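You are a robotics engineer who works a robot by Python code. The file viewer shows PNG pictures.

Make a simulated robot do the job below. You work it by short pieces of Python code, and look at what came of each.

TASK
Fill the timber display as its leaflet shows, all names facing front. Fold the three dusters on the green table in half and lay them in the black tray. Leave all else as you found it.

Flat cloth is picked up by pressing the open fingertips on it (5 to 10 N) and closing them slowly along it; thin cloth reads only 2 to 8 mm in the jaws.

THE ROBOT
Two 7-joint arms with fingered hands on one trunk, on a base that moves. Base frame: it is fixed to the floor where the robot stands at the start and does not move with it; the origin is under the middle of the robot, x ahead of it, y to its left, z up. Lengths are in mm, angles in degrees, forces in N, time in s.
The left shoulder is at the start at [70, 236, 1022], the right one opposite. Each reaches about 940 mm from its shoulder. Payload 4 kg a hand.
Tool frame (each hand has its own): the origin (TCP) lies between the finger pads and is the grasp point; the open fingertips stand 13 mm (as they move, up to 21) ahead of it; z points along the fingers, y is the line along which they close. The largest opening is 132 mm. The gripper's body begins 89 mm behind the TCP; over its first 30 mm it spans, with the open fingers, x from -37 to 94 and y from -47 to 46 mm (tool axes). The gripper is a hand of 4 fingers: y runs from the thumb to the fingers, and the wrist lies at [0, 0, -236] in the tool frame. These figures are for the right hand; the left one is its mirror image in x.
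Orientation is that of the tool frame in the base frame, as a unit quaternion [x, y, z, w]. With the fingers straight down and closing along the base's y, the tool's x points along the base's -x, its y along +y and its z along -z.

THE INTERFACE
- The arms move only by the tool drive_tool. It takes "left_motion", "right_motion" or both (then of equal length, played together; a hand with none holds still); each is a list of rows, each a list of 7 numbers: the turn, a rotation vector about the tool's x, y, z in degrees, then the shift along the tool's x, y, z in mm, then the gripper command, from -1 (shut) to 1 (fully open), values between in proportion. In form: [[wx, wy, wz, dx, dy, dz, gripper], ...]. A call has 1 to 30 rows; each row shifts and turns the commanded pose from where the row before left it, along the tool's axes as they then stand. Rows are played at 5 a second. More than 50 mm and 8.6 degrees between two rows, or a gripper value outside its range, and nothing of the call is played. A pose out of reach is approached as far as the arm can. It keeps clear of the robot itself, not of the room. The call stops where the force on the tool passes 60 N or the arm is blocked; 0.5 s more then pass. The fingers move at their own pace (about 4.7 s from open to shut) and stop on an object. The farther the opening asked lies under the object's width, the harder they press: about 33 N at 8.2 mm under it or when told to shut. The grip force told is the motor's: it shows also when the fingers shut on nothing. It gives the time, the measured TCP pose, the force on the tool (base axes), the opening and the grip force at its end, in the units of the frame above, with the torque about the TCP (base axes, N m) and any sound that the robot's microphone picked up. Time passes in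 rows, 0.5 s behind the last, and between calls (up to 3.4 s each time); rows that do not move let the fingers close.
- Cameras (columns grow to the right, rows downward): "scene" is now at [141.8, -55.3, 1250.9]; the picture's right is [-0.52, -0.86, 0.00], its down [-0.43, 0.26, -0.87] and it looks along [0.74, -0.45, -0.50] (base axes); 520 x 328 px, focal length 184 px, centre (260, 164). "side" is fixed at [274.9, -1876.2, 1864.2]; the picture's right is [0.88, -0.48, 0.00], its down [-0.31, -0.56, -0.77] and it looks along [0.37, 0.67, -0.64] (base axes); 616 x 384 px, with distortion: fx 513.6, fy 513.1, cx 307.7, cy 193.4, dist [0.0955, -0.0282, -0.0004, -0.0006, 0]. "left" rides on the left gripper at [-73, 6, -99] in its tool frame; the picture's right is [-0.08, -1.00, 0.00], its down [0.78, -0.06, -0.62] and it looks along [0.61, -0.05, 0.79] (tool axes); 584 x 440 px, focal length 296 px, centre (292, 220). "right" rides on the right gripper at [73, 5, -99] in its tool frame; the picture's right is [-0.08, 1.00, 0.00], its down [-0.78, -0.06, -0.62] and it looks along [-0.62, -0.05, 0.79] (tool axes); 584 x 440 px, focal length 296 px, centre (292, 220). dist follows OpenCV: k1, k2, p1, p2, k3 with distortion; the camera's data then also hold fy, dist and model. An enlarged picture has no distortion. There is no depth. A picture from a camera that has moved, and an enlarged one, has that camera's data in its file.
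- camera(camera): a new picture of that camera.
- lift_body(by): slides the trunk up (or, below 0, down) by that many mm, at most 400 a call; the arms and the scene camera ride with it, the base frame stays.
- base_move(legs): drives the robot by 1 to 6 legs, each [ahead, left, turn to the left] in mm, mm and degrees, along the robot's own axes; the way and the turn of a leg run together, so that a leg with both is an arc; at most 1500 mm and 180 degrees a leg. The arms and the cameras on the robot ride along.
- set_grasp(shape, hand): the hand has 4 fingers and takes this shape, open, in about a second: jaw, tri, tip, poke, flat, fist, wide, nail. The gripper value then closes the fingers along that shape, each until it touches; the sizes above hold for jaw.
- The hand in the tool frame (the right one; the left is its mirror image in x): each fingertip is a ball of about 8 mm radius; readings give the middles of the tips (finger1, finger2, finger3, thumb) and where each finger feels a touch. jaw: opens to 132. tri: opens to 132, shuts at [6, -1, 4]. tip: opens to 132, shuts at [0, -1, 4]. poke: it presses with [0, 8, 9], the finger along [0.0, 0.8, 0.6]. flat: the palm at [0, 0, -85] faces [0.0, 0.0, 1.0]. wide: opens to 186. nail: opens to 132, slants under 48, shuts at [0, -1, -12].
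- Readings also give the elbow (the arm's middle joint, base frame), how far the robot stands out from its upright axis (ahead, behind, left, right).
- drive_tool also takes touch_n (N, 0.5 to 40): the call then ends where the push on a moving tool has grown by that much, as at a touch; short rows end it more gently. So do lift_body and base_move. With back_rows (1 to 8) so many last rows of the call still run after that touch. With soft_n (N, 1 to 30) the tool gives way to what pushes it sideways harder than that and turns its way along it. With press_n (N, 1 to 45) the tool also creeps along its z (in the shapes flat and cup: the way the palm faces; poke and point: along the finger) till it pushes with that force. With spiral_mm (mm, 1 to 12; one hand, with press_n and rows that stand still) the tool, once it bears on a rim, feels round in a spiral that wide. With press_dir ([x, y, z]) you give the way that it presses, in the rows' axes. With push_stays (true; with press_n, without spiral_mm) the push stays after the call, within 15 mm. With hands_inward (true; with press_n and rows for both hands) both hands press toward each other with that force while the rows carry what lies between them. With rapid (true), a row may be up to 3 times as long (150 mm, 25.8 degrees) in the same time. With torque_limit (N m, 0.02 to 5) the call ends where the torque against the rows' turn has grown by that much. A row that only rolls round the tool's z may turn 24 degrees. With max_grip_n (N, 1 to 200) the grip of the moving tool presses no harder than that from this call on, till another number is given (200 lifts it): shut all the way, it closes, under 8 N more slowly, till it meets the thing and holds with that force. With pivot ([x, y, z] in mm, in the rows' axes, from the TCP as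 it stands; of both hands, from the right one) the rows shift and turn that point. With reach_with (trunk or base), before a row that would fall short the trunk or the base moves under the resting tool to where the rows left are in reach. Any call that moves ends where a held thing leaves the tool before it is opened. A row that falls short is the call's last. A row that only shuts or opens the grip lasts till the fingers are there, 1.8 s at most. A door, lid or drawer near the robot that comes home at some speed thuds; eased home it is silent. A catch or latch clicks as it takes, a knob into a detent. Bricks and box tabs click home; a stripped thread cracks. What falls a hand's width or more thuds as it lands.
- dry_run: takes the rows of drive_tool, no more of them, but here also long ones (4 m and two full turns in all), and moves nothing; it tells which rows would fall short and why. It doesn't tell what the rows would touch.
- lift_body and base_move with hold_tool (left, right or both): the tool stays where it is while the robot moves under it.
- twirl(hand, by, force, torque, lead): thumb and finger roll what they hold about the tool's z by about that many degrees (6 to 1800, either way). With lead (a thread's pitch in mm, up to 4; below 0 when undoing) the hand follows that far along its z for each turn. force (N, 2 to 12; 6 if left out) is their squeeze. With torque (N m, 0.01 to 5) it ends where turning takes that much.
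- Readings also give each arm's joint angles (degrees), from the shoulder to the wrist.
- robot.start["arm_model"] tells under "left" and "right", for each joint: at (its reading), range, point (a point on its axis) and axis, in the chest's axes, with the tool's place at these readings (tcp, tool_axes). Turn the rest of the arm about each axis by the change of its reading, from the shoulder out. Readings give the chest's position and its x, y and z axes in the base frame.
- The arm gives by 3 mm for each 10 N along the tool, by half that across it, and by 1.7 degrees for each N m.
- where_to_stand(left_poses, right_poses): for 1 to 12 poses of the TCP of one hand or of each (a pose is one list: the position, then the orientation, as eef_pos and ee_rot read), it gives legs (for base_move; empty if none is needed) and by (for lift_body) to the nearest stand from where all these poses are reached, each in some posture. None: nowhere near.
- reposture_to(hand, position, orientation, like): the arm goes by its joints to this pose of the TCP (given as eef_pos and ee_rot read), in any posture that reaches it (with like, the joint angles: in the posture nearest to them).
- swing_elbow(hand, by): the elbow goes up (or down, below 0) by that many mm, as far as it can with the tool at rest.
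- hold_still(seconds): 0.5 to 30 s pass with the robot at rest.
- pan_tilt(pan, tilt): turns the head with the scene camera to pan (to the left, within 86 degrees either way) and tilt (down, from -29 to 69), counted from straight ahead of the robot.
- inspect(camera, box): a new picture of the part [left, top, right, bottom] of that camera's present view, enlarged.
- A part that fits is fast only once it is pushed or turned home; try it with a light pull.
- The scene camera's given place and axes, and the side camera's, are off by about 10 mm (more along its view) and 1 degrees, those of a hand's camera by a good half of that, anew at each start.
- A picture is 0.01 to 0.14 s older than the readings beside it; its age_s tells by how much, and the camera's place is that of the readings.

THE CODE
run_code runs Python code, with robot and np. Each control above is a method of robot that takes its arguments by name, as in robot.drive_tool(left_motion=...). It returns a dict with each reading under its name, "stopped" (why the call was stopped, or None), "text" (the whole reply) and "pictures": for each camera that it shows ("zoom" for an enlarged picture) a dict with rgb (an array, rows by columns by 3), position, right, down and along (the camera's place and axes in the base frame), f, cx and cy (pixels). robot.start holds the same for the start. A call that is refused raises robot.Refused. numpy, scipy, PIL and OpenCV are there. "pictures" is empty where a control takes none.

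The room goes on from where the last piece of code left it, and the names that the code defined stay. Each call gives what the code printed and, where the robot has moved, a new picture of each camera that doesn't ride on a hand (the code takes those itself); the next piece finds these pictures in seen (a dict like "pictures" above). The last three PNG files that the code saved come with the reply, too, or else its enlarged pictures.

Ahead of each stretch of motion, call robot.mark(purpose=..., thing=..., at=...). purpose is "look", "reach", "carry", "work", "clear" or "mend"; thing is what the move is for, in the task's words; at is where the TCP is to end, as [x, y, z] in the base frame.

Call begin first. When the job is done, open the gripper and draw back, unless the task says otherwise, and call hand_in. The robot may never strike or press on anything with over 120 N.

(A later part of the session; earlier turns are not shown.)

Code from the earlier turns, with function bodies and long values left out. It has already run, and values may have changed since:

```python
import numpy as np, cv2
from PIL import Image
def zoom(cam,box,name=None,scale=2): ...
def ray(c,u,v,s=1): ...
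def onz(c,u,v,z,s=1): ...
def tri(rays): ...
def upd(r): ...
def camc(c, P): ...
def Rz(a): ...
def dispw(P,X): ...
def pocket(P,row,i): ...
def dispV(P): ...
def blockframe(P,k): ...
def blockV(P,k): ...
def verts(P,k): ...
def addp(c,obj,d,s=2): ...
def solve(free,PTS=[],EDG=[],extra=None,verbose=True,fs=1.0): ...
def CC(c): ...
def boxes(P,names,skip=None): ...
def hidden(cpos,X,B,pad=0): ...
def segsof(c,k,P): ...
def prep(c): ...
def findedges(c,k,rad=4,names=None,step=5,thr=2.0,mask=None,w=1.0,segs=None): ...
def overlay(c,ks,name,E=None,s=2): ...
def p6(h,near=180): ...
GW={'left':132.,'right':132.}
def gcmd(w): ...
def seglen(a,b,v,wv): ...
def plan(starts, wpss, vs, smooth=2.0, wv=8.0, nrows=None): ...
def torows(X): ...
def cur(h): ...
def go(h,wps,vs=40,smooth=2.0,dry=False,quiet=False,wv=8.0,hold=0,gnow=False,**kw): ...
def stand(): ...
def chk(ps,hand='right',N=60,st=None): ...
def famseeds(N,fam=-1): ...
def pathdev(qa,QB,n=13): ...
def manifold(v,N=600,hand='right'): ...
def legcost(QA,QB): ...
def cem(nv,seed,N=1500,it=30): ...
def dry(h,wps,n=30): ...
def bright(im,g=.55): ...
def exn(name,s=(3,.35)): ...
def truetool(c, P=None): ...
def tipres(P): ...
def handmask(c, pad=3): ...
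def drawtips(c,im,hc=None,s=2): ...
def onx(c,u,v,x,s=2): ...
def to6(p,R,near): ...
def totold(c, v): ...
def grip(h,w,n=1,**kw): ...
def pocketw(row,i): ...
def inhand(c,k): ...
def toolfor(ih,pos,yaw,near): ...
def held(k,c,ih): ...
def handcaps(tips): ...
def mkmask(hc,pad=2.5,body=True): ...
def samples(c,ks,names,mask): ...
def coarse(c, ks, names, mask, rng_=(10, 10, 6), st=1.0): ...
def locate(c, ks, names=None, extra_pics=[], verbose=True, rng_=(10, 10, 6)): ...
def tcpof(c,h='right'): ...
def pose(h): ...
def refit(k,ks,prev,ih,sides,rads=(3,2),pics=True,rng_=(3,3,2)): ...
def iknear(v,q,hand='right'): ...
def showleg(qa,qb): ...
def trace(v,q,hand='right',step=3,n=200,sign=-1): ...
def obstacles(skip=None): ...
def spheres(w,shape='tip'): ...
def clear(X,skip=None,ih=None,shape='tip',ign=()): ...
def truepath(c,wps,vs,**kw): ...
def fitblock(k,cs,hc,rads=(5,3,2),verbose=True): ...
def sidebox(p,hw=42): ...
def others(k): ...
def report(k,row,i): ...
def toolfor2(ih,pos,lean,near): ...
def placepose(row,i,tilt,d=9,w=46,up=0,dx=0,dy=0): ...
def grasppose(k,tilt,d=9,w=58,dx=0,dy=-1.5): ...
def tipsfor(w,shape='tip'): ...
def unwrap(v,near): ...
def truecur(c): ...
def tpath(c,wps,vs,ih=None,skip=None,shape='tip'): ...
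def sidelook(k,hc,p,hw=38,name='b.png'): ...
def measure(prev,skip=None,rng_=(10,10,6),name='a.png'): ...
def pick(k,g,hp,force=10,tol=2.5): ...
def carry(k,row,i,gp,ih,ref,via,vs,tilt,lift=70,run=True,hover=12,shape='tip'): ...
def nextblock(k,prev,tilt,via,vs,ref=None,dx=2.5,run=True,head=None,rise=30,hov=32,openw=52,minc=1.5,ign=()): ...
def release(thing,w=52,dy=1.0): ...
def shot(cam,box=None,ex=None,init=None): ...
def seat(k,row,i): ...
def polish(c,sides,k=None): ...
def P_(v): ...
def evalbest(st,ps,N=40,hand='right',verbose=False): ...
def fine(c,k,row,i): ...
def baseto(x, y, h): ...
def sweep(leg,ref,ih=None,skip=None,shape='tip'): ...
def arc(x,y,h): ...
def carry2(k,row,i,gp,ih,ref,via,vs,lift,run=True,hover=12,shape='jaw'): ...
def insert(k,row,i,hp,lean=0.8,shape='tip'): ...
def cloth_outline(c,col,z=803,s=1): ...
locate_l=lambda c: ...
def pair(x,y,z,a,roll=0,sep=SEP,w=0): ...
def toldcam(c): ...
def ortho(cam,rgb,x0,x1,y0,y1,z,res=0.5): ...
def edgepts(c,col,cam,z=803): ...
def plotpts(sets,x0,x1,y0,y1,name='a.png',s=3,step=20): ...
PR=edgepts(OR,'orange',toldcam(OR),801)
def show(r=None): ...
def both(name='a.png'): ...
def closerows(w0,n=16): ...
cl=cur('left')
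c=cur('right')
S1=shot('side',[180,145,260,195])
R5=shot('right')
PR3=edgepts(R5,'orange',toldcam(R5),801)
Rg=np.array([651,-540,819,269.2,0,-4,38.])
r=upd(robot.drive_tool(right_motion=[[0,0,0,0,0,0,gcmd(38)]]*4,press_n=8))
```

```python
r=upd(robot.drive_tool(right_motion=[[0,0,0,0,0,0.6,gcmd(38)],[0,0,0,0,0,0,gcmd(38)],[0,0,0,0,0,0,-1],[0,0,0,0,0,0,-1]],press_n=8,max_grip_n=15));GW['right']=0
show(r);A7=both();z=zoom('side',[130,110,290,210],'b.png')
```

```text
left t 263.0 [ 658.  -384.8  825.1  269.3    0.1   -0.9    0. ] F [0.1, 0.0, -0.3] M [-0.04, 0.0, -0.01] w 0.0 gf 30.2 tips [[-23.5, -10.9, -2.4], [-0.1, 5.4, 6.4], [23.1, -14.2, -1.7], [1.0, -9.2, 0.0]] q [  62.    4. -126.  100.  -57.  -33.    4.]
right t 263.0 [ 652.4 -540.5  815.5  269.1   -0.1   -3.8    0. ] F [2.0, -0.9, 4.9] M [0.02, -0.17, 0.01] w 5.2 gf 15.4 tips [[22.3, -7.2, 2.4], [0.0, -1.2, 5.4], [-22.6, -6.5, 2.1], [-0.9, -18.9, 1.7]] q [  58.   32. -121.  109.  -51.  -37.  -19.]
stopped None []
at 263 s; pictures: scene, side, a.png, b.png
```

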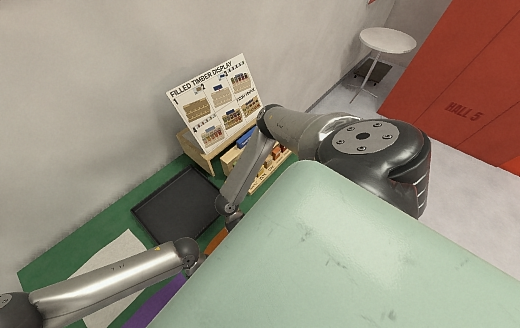

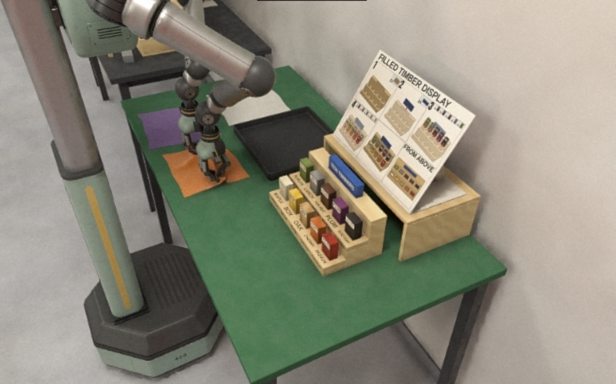

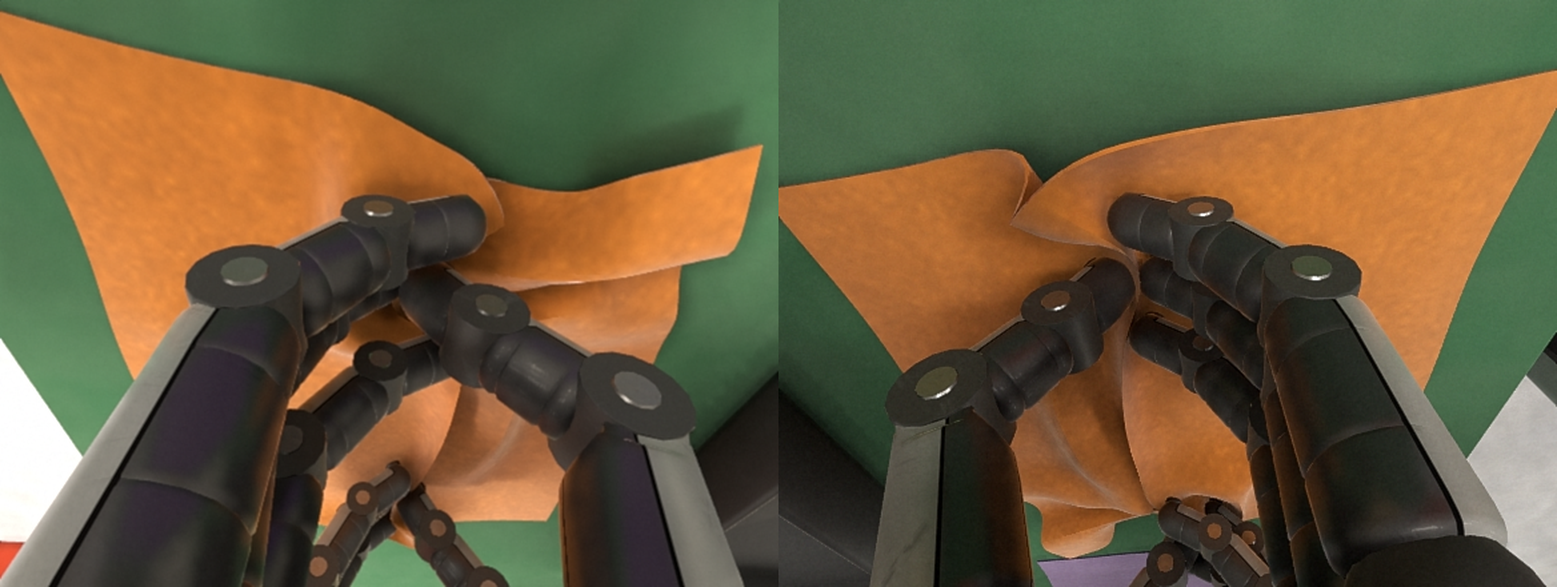

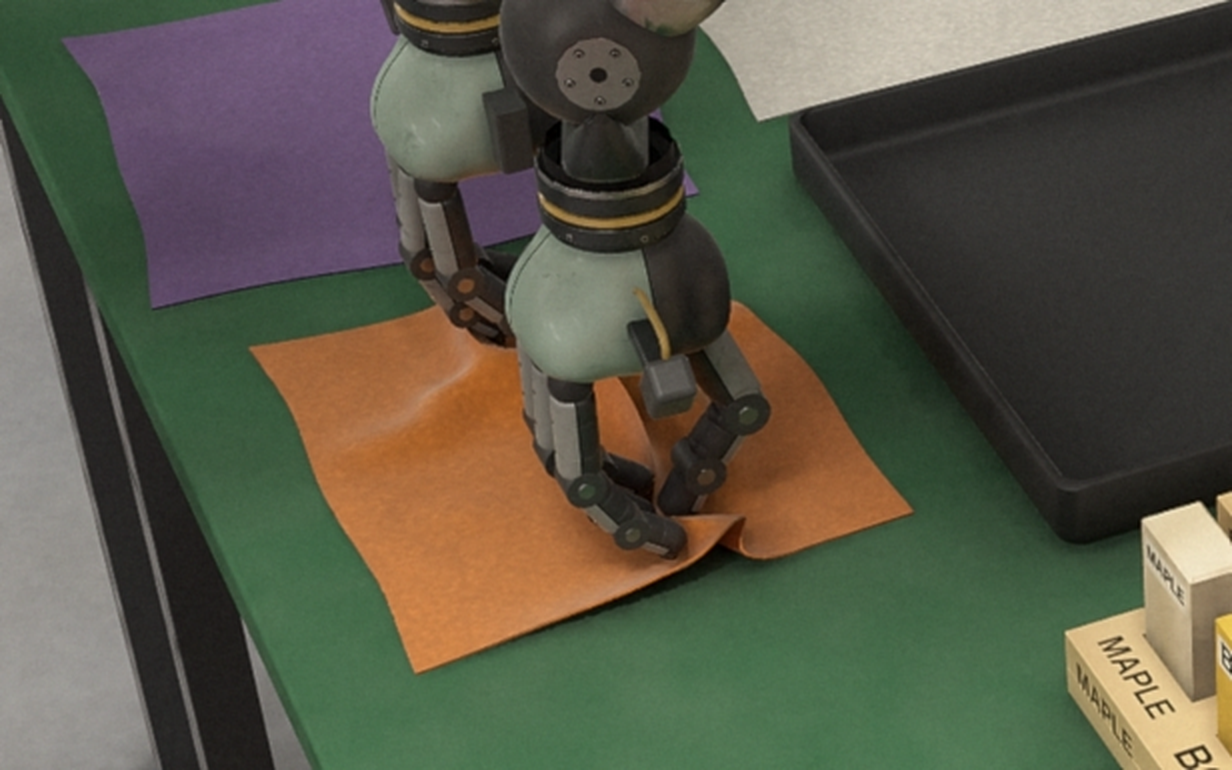

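```python
cl=cur('left');c=cur('right')
robot.mark(purpose="work",thing="orange duster",at=[705,-545,965])
wL=[cl+[1,0,10,0,0,0,0],[672,-384,885,269,0,-1,0],[716,-384,965,268.6,0,-2,0]]
wR=[c+[-1,-1,19,0,0,0,0],[663,-544,885,269,0,-3,0],[703,-545,965,268.6,0,-3,0]]
r=go(['left','right'],[wL,wR],[9,20,25],smooth=2,hold=1)
show(r);A8=both();z=zoom('side',[150,90,310,190],'b.png')
```

```text
left t 265.7 rows 12 stop: None | at [ 715.3 -383.4  965.3  268.5    0.    -2.3] err [-0.7  0.6  0.3 -0.1  0.  -0.3] F [0.1, -0.6, -0.1] w 0.0 gf 30.4 q [  78.    9. -113.  115.  -71.  -19.   13.]
right t 265.7 rows 12 stop: None | at [ 702.4 -544.2  962.7  269.1   -0.3   -3.4] err [-0.6  0.8 -2.3  0.5 -0.3 -0.4] F [-0.5, 0.5, -0.2] w 4.1 gf 14.8 q [  75.   36. -113.  128.  -72.  -26.    0.]
left t 265.7 [ 715.4 -383.4  965.1  268.5    0.    -2.3    0. ] F [0.1, -0.6, -0.1] M [-0.01, 0.02, -0.01] w 0.0 gf 30.4 tips [[-22.9, -13.5, -2.4], [-0.1, 5.4, 6.4], [23.1, -14.2, -1.7], [0.1, -7.4, 0.5]] q [  78.    9. -113.  115.  -71.  -19.   13.]
right t 265.7 [ 702.4 -544.1  962.6  269.1   -0.3   -3.4    0. ] F [-0.5, 0.5, -0.2] M [0.03, -0.11, 0.0] w 4.1 gf 14.8 tips [[23.2, -7.4, 1.6], [0.8, -0.6, 5.3], [-22.6, -6.5, 2.1], [-0.1, -16.9, 1.9]] q [  75.   36. -113.  128.  -72.  -26.    0.]
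stopped None []
at 267 s; pictures: scene, side, a.png, b.png
```

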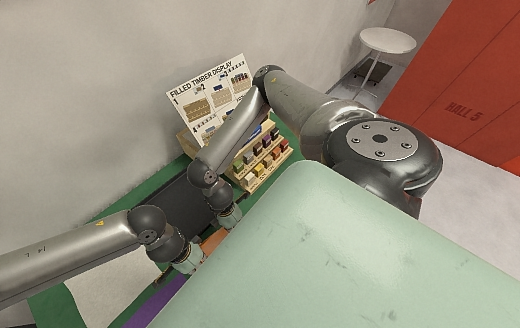

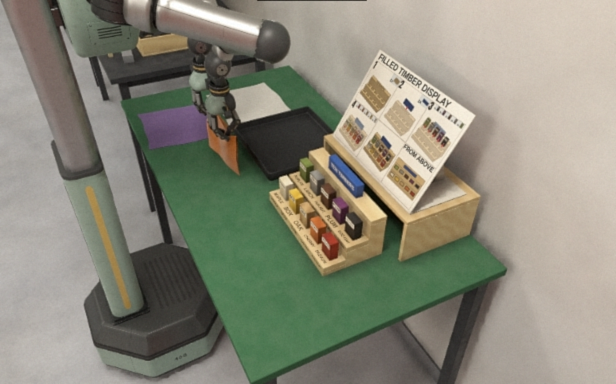

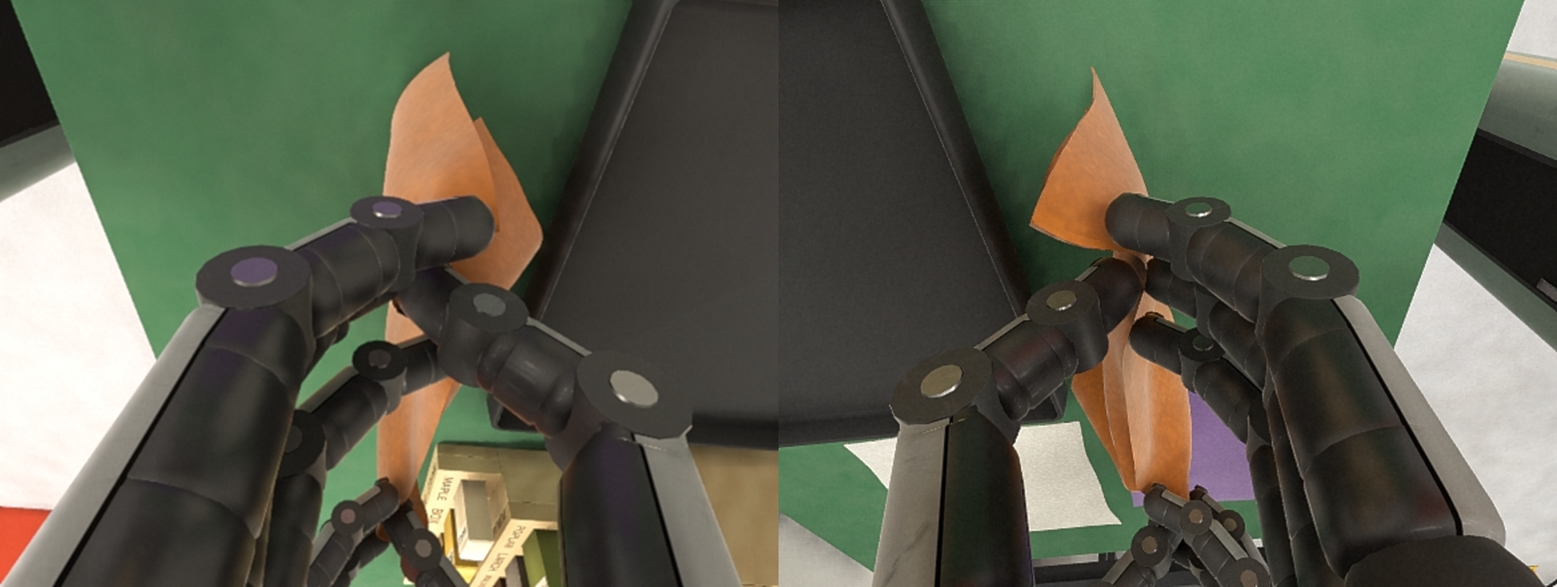

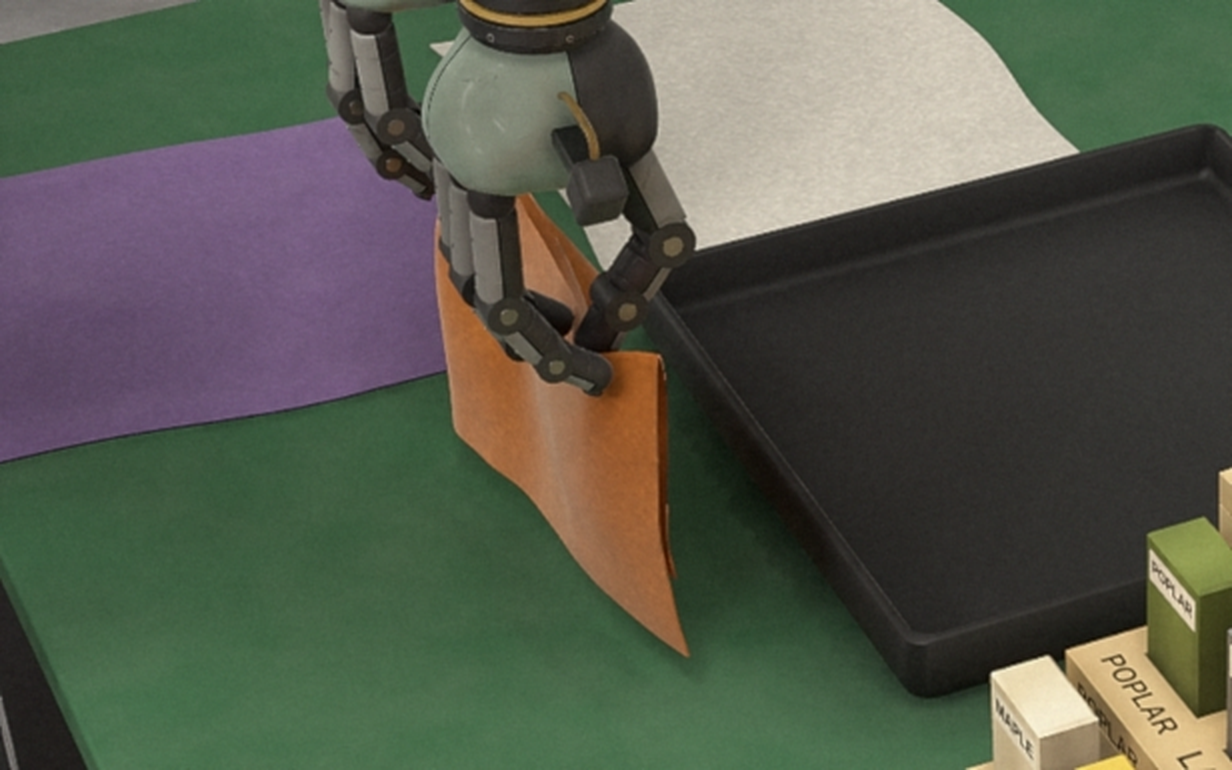

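```python
S1=shot('side',[195,105,275,185]);Image.fromarray(S1['rgb']).resize((S1['rgb'].shape[1]*2,S1['rgb'].shape[0]*2),Image.LANCZOS).save('a.png');print(S1['rgb'].shape)
L1=shot('left',[230,20,450,240]);Image.fromarray(L1['rgb']).resize((L1['rgb'].shape[1]*2,L1['rgb'].shape[0]*2),Image.LANCZOS).save('b.png')
R1=shot('right',[130,20,350,240]);Image.fromarray(R1['rgb']).resize((R1['rgb'].shape[1]*2,R1['rgb'].shape[0]*2),Image.LANCZOS).save('c.png')
```

```text
(385, 616, 3)
at 267 s; pictures: a.png, b.png, c.png
```

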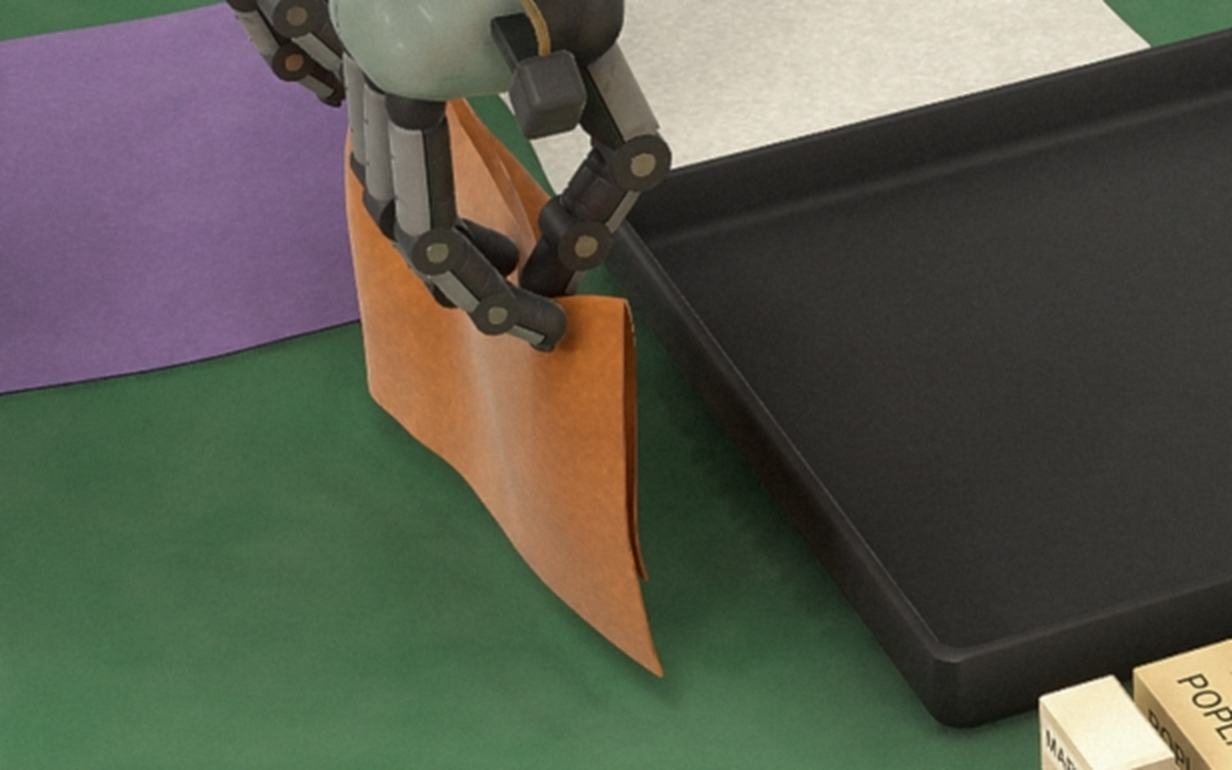

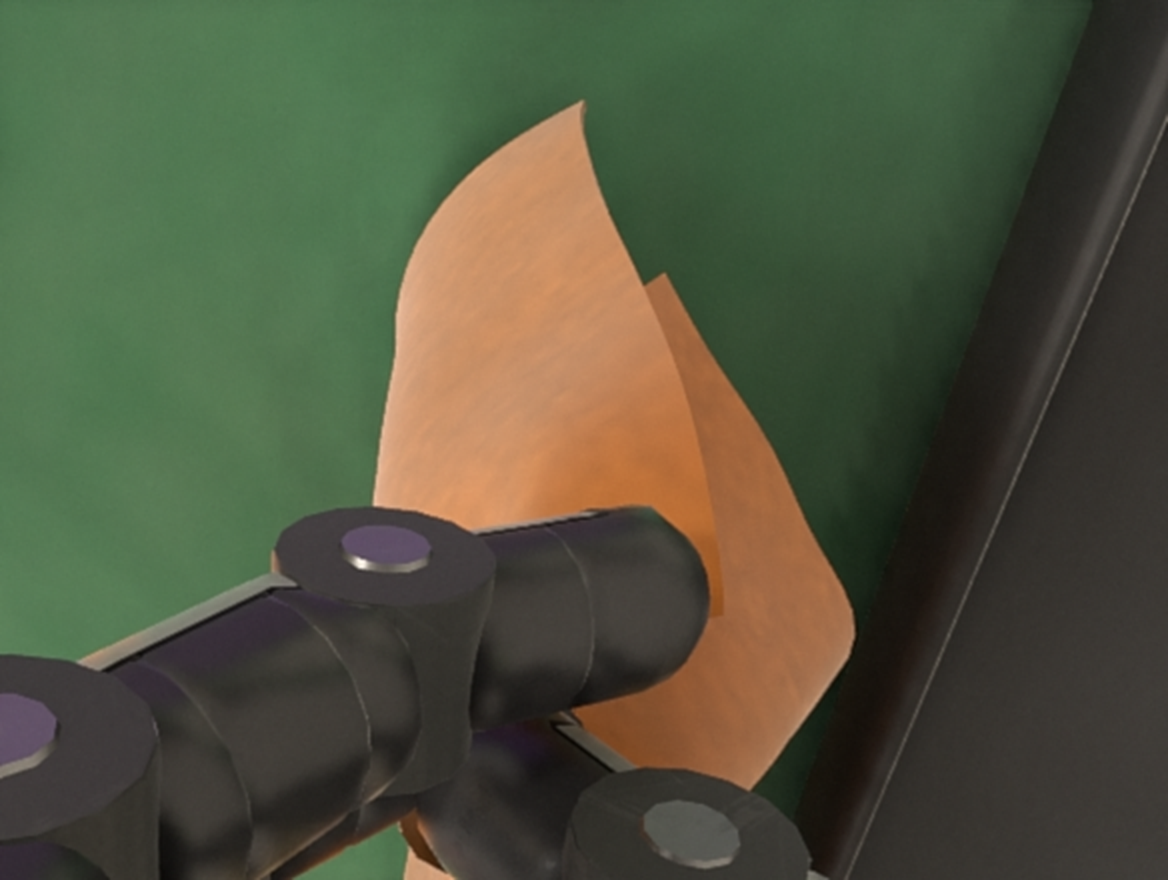

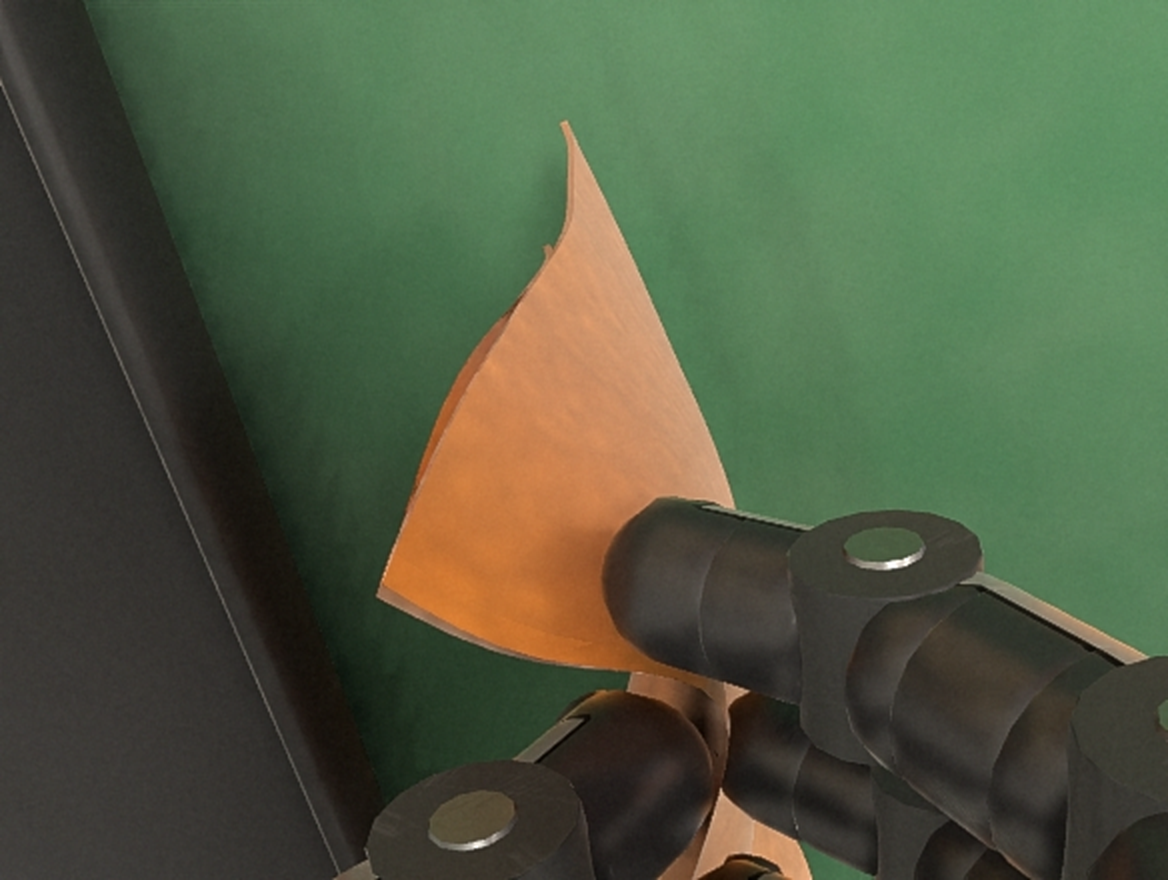

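```python
for k,s_,r_ in (('near R',(662,677),(566,122)),('far R',(647,580),(547,246)),('crest R',(624,298),(378,596))):
    print(k,tri([ray(CC(S1),*s_,2),ray(CC(R1),*r_,2)]))
print('left near', [onz(CC(L1),583,101,z,2).round() for z in (810,820,830,840)])
print('left far', [onz(CC(L1),666,273,z,2).round() for z in (820,830,840,850,860)])
print('left crest', [onz(CC(L1),722,615,z,2).round() for z in (940,950,960,970)])
print('side nl?', [onz(CC(S1),371,397,z,2).round() for z in (810,820,830,840)])
```

```text
near R (array([ 733.4, -589.1,  822.1]), [3.3, 3.3])
far R (array([ 736.1, -576.1,  854.2]), [3.2, 3.2])
crest R (array([ 740.2, -570.7,  964.6]), [2.6, 2.6])
left near [array([ 742., -343.,  810.]), array([ 740., -342.,  820.]), array([ 739., -341.,  830.]), array([ 738., -340.,  840.])]
left far [array([ 760., -369.,  820.]), array([ 758., -367.,  830.]), array([ 756., -364.,  840.]), array([ 754., -362.,  850.]), array([ 752., -360.,  860.])]
left crest [array([ 750., -377.,  940.]), array([ 747., -372.,  950.]), array([ 744., -367.,  960.]), array([ 741., -362.,  970.])]
side nl? [array([ 713., -365.,  810.]), array([ 709., -379.,  820.]), array([ 705., -393.,  830.]), array([ 701., -408.,  840.])]
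at 267 s; pictures: none, as the robot has not moved
```

```python
OFF={'left':np.array([3,0,-1.]),'right':np.array([-6,4,0.])}
def pr(x,y,z,a,roll,sep,w=0):
    L,R=pair(x,y,z,a,roll,sep,w);L[:3]+=OFF['left'];R[:3]+=OFF['right'];return L,R
cl=cur('left');c=cur('right');sep=np.linalg.norm((cl[:2]-OFF['left'][:2])-(c[:2]-OFF['right'][:2]))/2;print(sep,cl,c)
seq=[(770,-468,998,-1.5,0),(1040,-472,998,-1.6,12),(1088,-473,975,-1.6,15),(1088,-473,949,-1.6,15),(1081,-473,922,-1.6,16),(1040,-472,872,-1.6,20),(1000,-471,836,-1.6,25)]
W=[pr(*s,sep) for s in seq]
X=plan([pair(708,-466,965,-1.5,-3,sep)[1]],[[pair(*s,sep)[1] for s in seq]],30,nrows=90)[0];print(clear(X,shape='jaw'))
Xs=go(['left','right'],[[w[0] for w in W],[w[1] for w in W]],[25,35,20,12,12,15,12],dry=True)
```

```text
82.32114334368394 [ 715.3 -383.5  965.1  268.5    0.    -2.3    0. ] [ 702.4 -544.1  962.6  269.1   -0.3   -3.4    0. ]
[(18.0, 'f1', 'table', 90), (18.0, 'f2', 'table', 90), (18.0, 'f3', 'table', 90)]
29 rows; every row is in reach
left fingertips at the last pose, as now bent (base frame): [[1018.0, -365.0, 844.0], [1004.0, -388.0, 827.0], [1018.0, -411.0, 844.0], [1014.0, -388.0, 840.0]]
right fingertips at the last pose, as now bent (base frame): [[999.0, -573.0, 838.0], [994.0, -550.0, 832.0], [999.0, -527.0, 838.0], [1008.0, -550.0, 842.0]]
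at 267 s; pictures: scene, side
```

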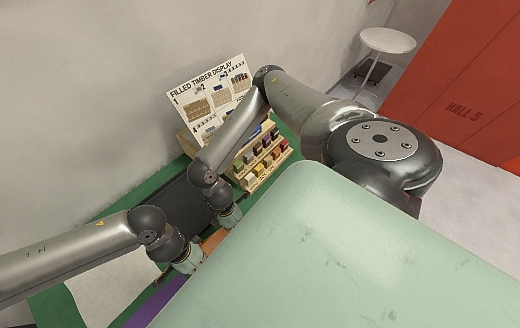

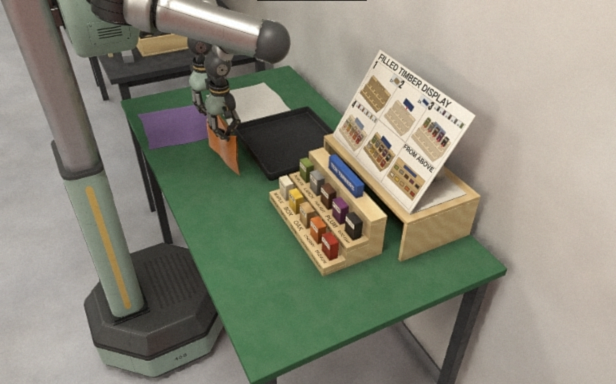

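```python
robot.mark(purpose="carry",thing="orange duster",at=[float(x) for x in W[-1][1][:3]])
r=go(['left','right'],[[w[0] for w in W[:4]],[w[1] for w in W[:4]]],[25,35,20,12],smooth=2.5)
show(r);A9=both();z=zoom('side',[210,70,370,170],'b.png')
```

```text
left t 270.9 rows 18 stop: None | at [1094.8 -391.5  949.6  268.2   -0.    15. ] err [ 1.6 -0.7  1.6 -0.2 -0.  -0. ] F [-0.1, -2.0, 0.1] w 0.0 gf 30.2 q [  80.   -6. -120.   43.  -53.    1.  -35.]
right t 270.9 rows 18 stop: None | at [1079.3 -552.3  950.1  268.4    0.5   14.9] err [-0.4 -1.   1.1 -0.   0.5 -0.1] F [0.0, 2.3, -0.1] w 3.8 gf 14.9 q [  80.   20. -111.   66.  -53.  -10.  -42.]
left t 270.9 [1094.7 -391.4  949.5  268.3   -0.    14.9    0. ] F [-0.1, -2.0, 0.1] M [-0.06, 0.02, -0.07] w 0.0 gf 30.2 tips [[-22.9, -13.5, -2.4], [-0.1, 5.4, 6.4], [23.5, -12.6, -1.6], [0.1, -7.4, 0.5]] q [  80.   -6. -120.   43.  -53.    1.  -35.]
right t 270.9 [1079.4 -552.3  950.1  268.4    0.5   14.9    0. ] F [0.0, 2.3, -0.1] M [0.0, -0.04, 0.05] w 3.8 gf 14.9 tips [[23.2, -7.4, 1.6], [0.8, -0.6, 5.3], [-22.6, -6.5, 2.1], [-0.1, -16.9, 1.9]] q [  80.   20. -111.   66.  -53.  -10.  -42.]
stopped None []
at 272 s; pictures: scene, side, a.png, b.png
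```

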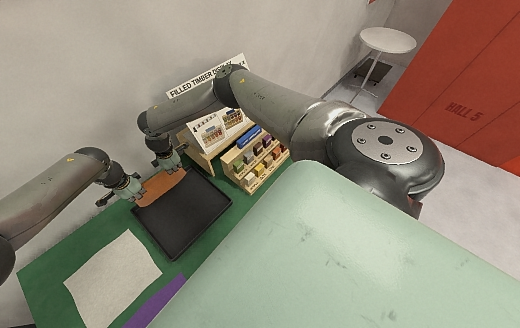

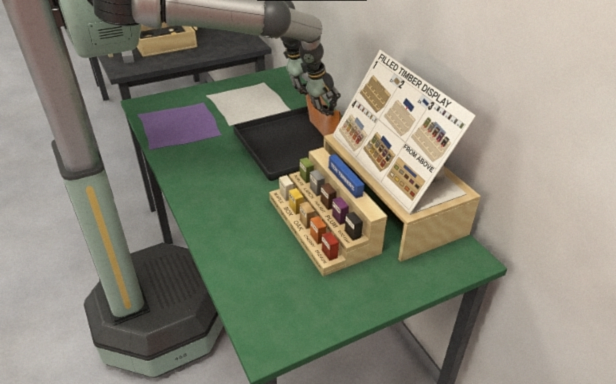

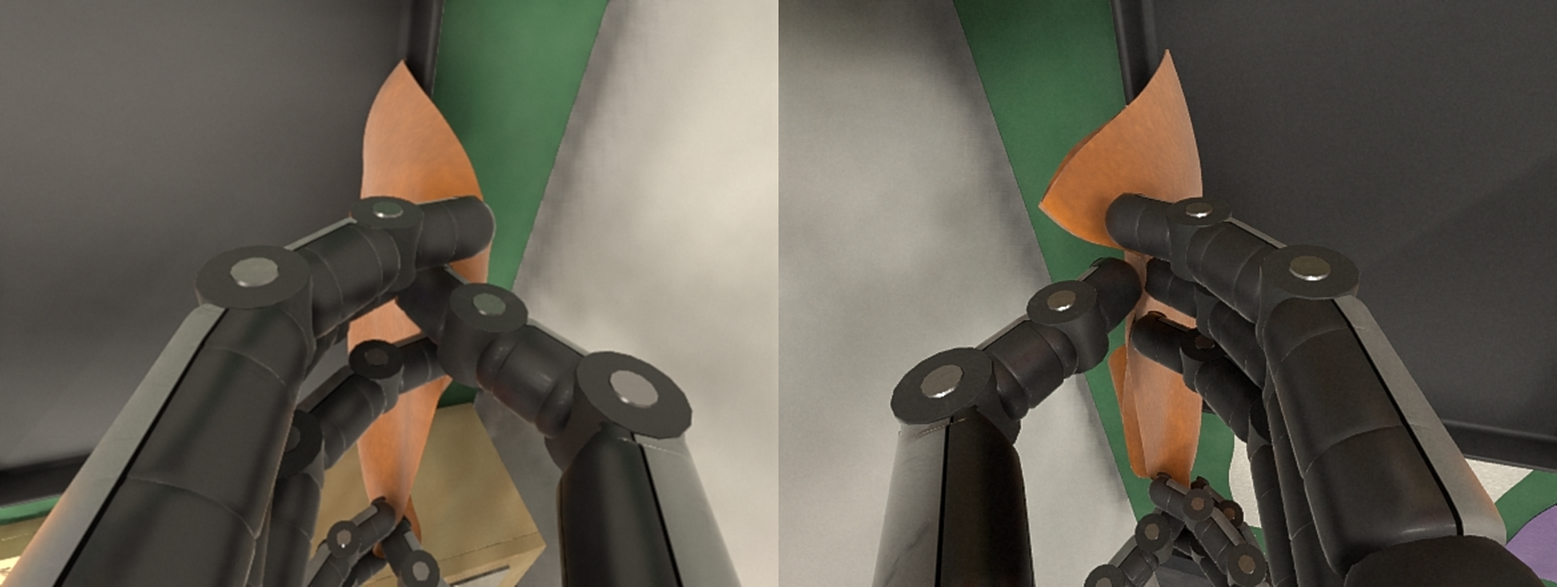

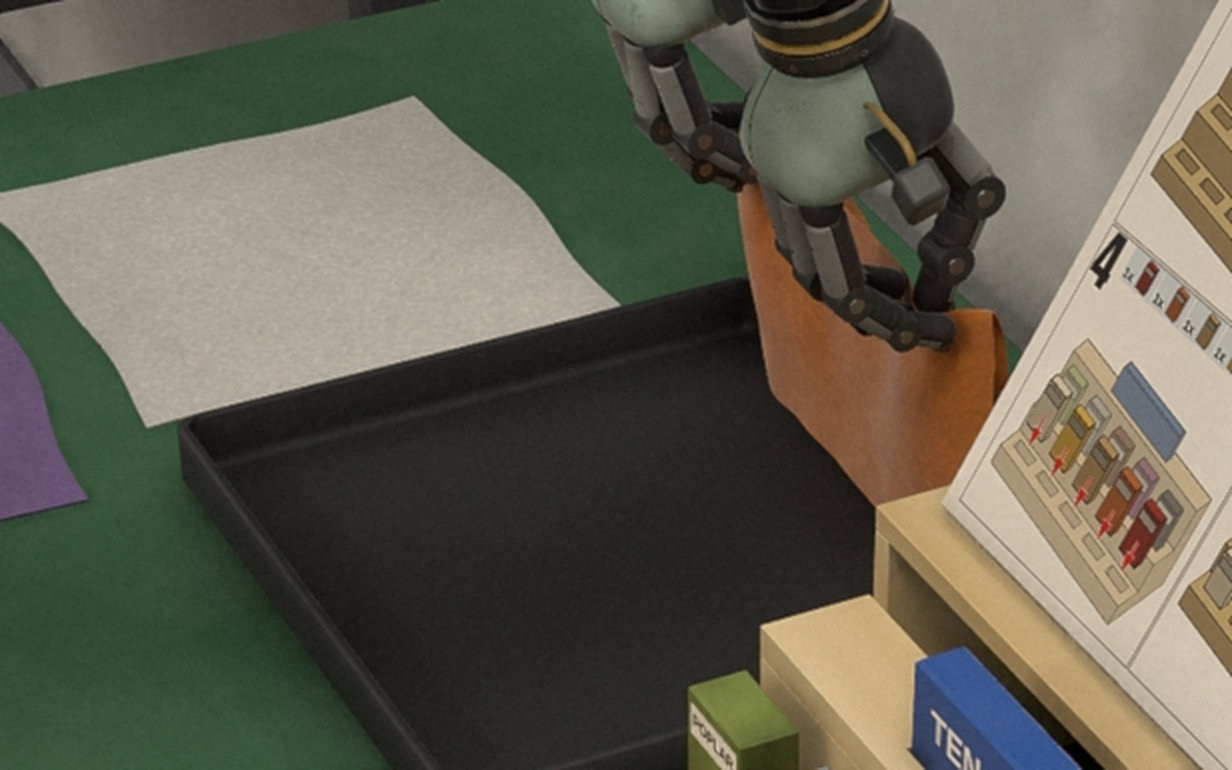

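```python
seq=[(1058,-472,948,-1.6,14),(1052,-472,919,-1.6,14)]
W=[pr(*s,sep-0.5) for s in seq]
r=go(['left','right'],[[w[0] for w in W],[w[1] for w in W]],[12,10],smooth=1.5)
show(r);A9=both();z=zoom('side',[230,80,350,155],'b.png');z=zoom('scene',[110,140,230,240],'c.png')
```

```text
left t 273.6 rows 8 stop: None | at [1056.1 -389.7  918.   268.6    0.1   14.3] err [-1.2  0.5 -0.   0.2  0.1  0.3] F [-0.1, -1.7, 0.2] w 0.0 gf 29.9 q [  78.   -2. -119.   52.  -52.   -5.  -31.]
right t 273.6 rows 8 stop: None | at [1044.3 -550.1  918.6  268.    -0.1   14.1] err [ 0.6 -0.3 -0.4 -0.4 -0.1  0.1] F [-0.3, 1.8, -0.4] w 3.8 gf 15.4 q [  77.   22. -112.   70.  -52.  -14.  -40.]
left t 273.6 [1056.1 -389.7  918.1  268.6    0.1   14.3    0. ] F [-0.1, -1.7, 0.2] M [-0.04, 0.01, -0.05] w 0.0 gf 29.9 tips [[-22.9, -13.5, -2.4], [-0.1, 5.4, 6.4], [23.5, -12.6, -1.6], [0.1, -7.4, 0.5]] q [  78.   -2. -119.   52.  -52.   -5.  -31.]
right t 273.6 [1044.3 -550.1  918.7  268.    -0.1   14.1    0. ] F [-0.3, 1.8, -0.4] M [0.02, -0.08, 0.05] w 3.8 gf 15.4 tips [[23.2, -7.4, 1.6], [0.8, -0.6, 5.3], [-22.6, -6.5, 2.1], [-0.1, -16.9, 1.9]] q [  77.   22. -112.   70.  -52.  -14.  -40.]
stopped None []
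at 274 s; pictures: scene, side, a.png, b.png, c.png
```

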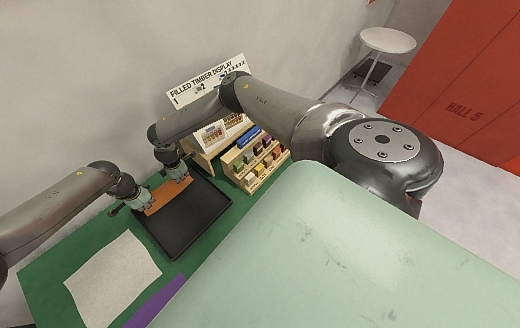

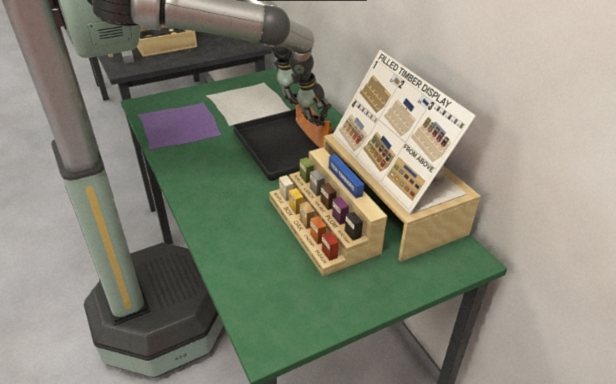

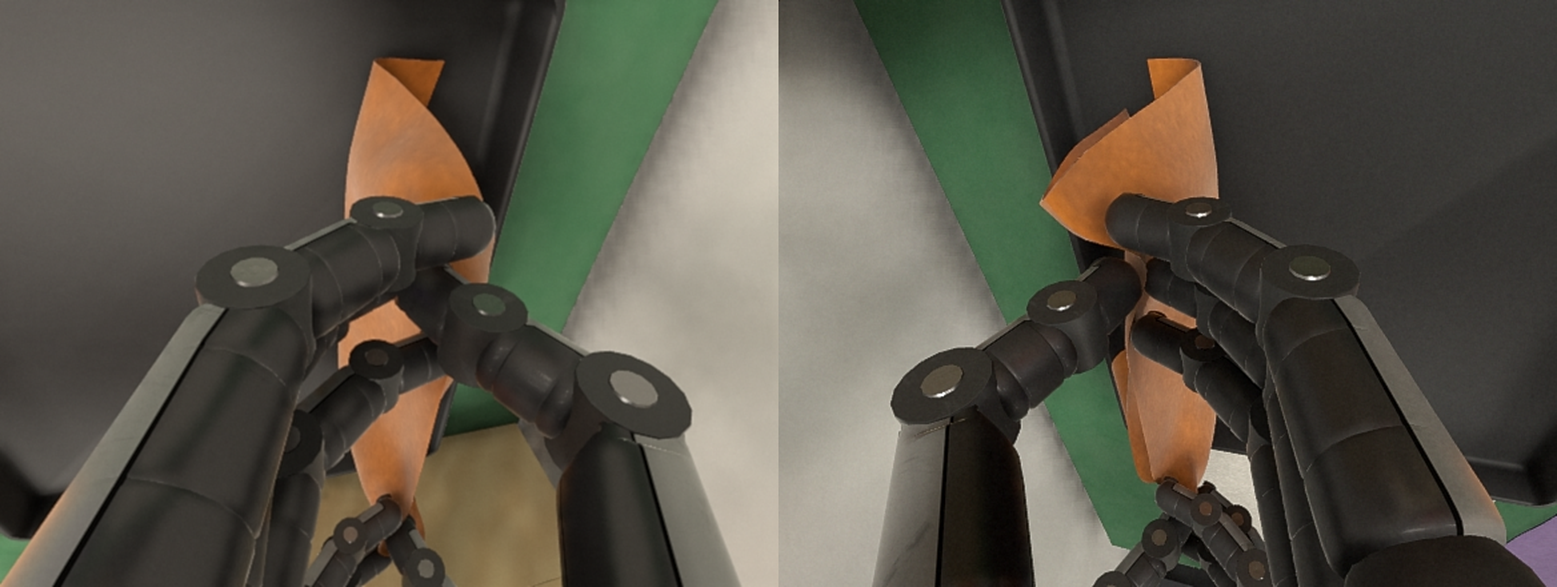

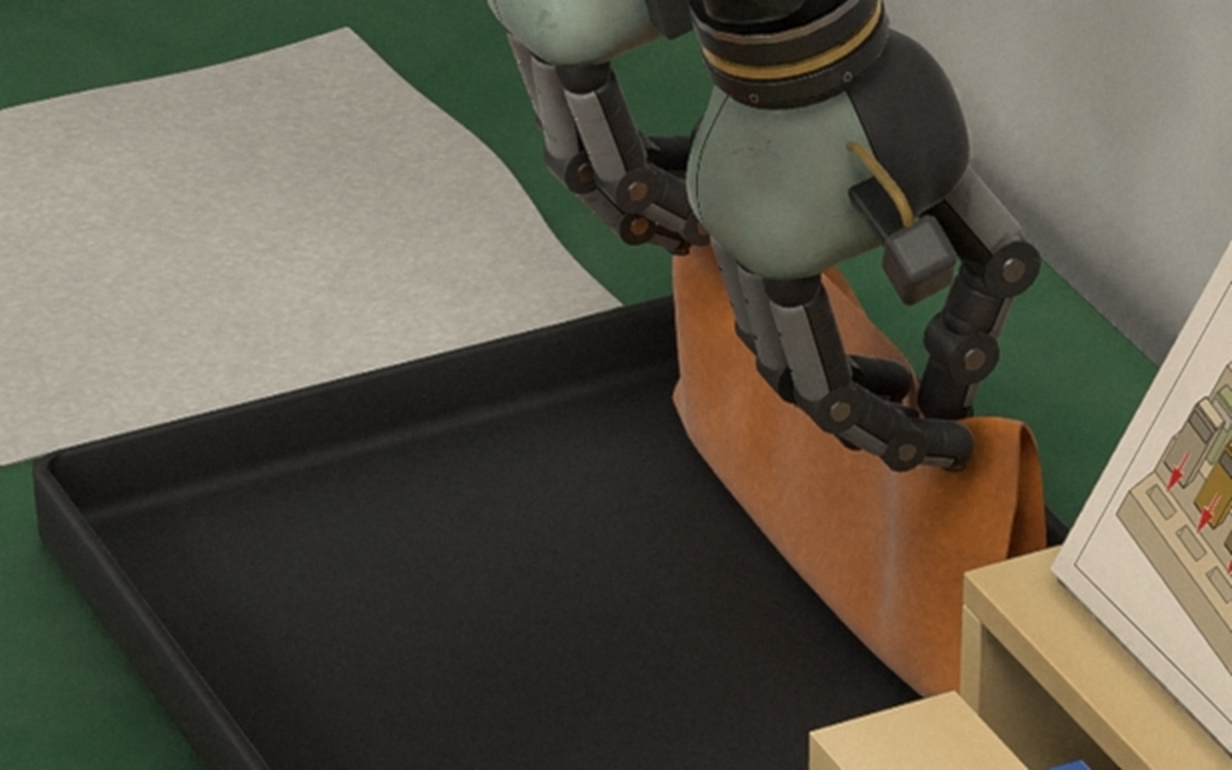

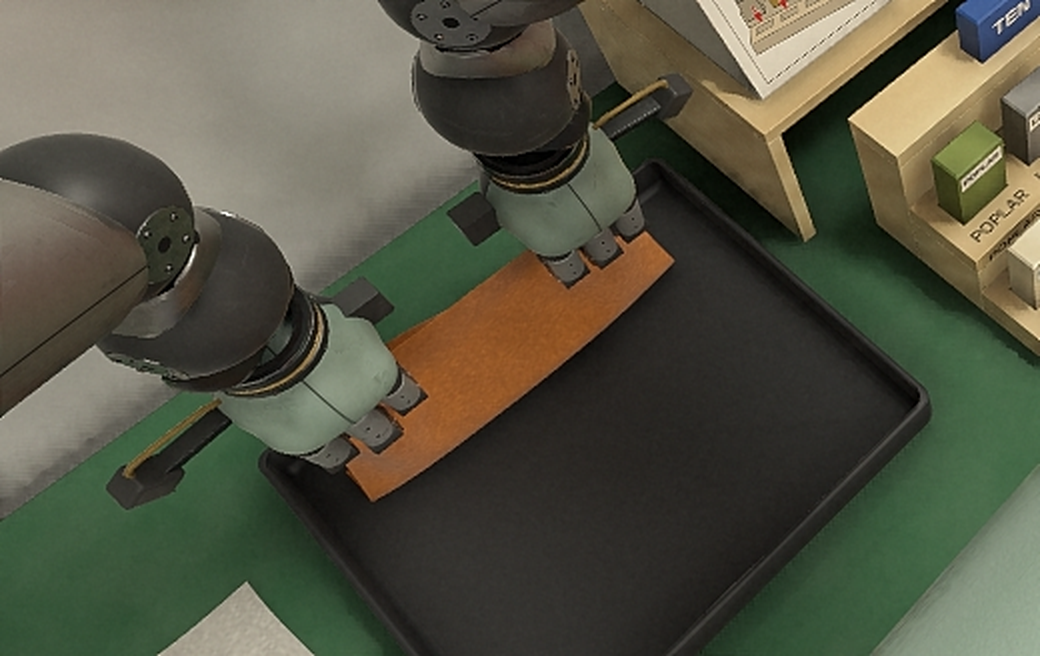

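```python
k=584/778.5
tl,tr_=toldcam(A9[0]),toldcam(A9[1])
print('L long',onz(tl,444*k,60*k,807).round(),'L bend',onz(tl,374*k,60*k,812).round())
print('R long',onz(tr_,(1148-778.5)*k,59*k,805).round(),'R bend',onz(tr_,(1200-778.5)*k,62*k,810).round(),'R short',[onz(tr_,(1127-778.5)*k,109*k,z).round() for z in (805,815,825)])
print('far rim R',onz(tr_,(1030-778.5)*k,100*k,829).round(),'far rim L',onz(tl,533*k,100*k,831).round())
a=zoom('left',[230,20,450,240],'a.png');b=zoom('right',[190,230,400,440],'b.png');b=zoom('left',[190,230,400,440],'c.png')
```

```text
L long [1108. -346.  807.] L bend [1073. -346.  812.]
R long [1077. -599.  805.] R bend [1051. -596.  810.] R short [array([1092., -577.,  805.]), array([1088., -579.,  815.]), array([1084., -581.,  825.])]
far rim R [1132. -589.  829.] far rim L [1145. -358.  831.]
at 274 s; pictures: a.png, b.png, c.png
```

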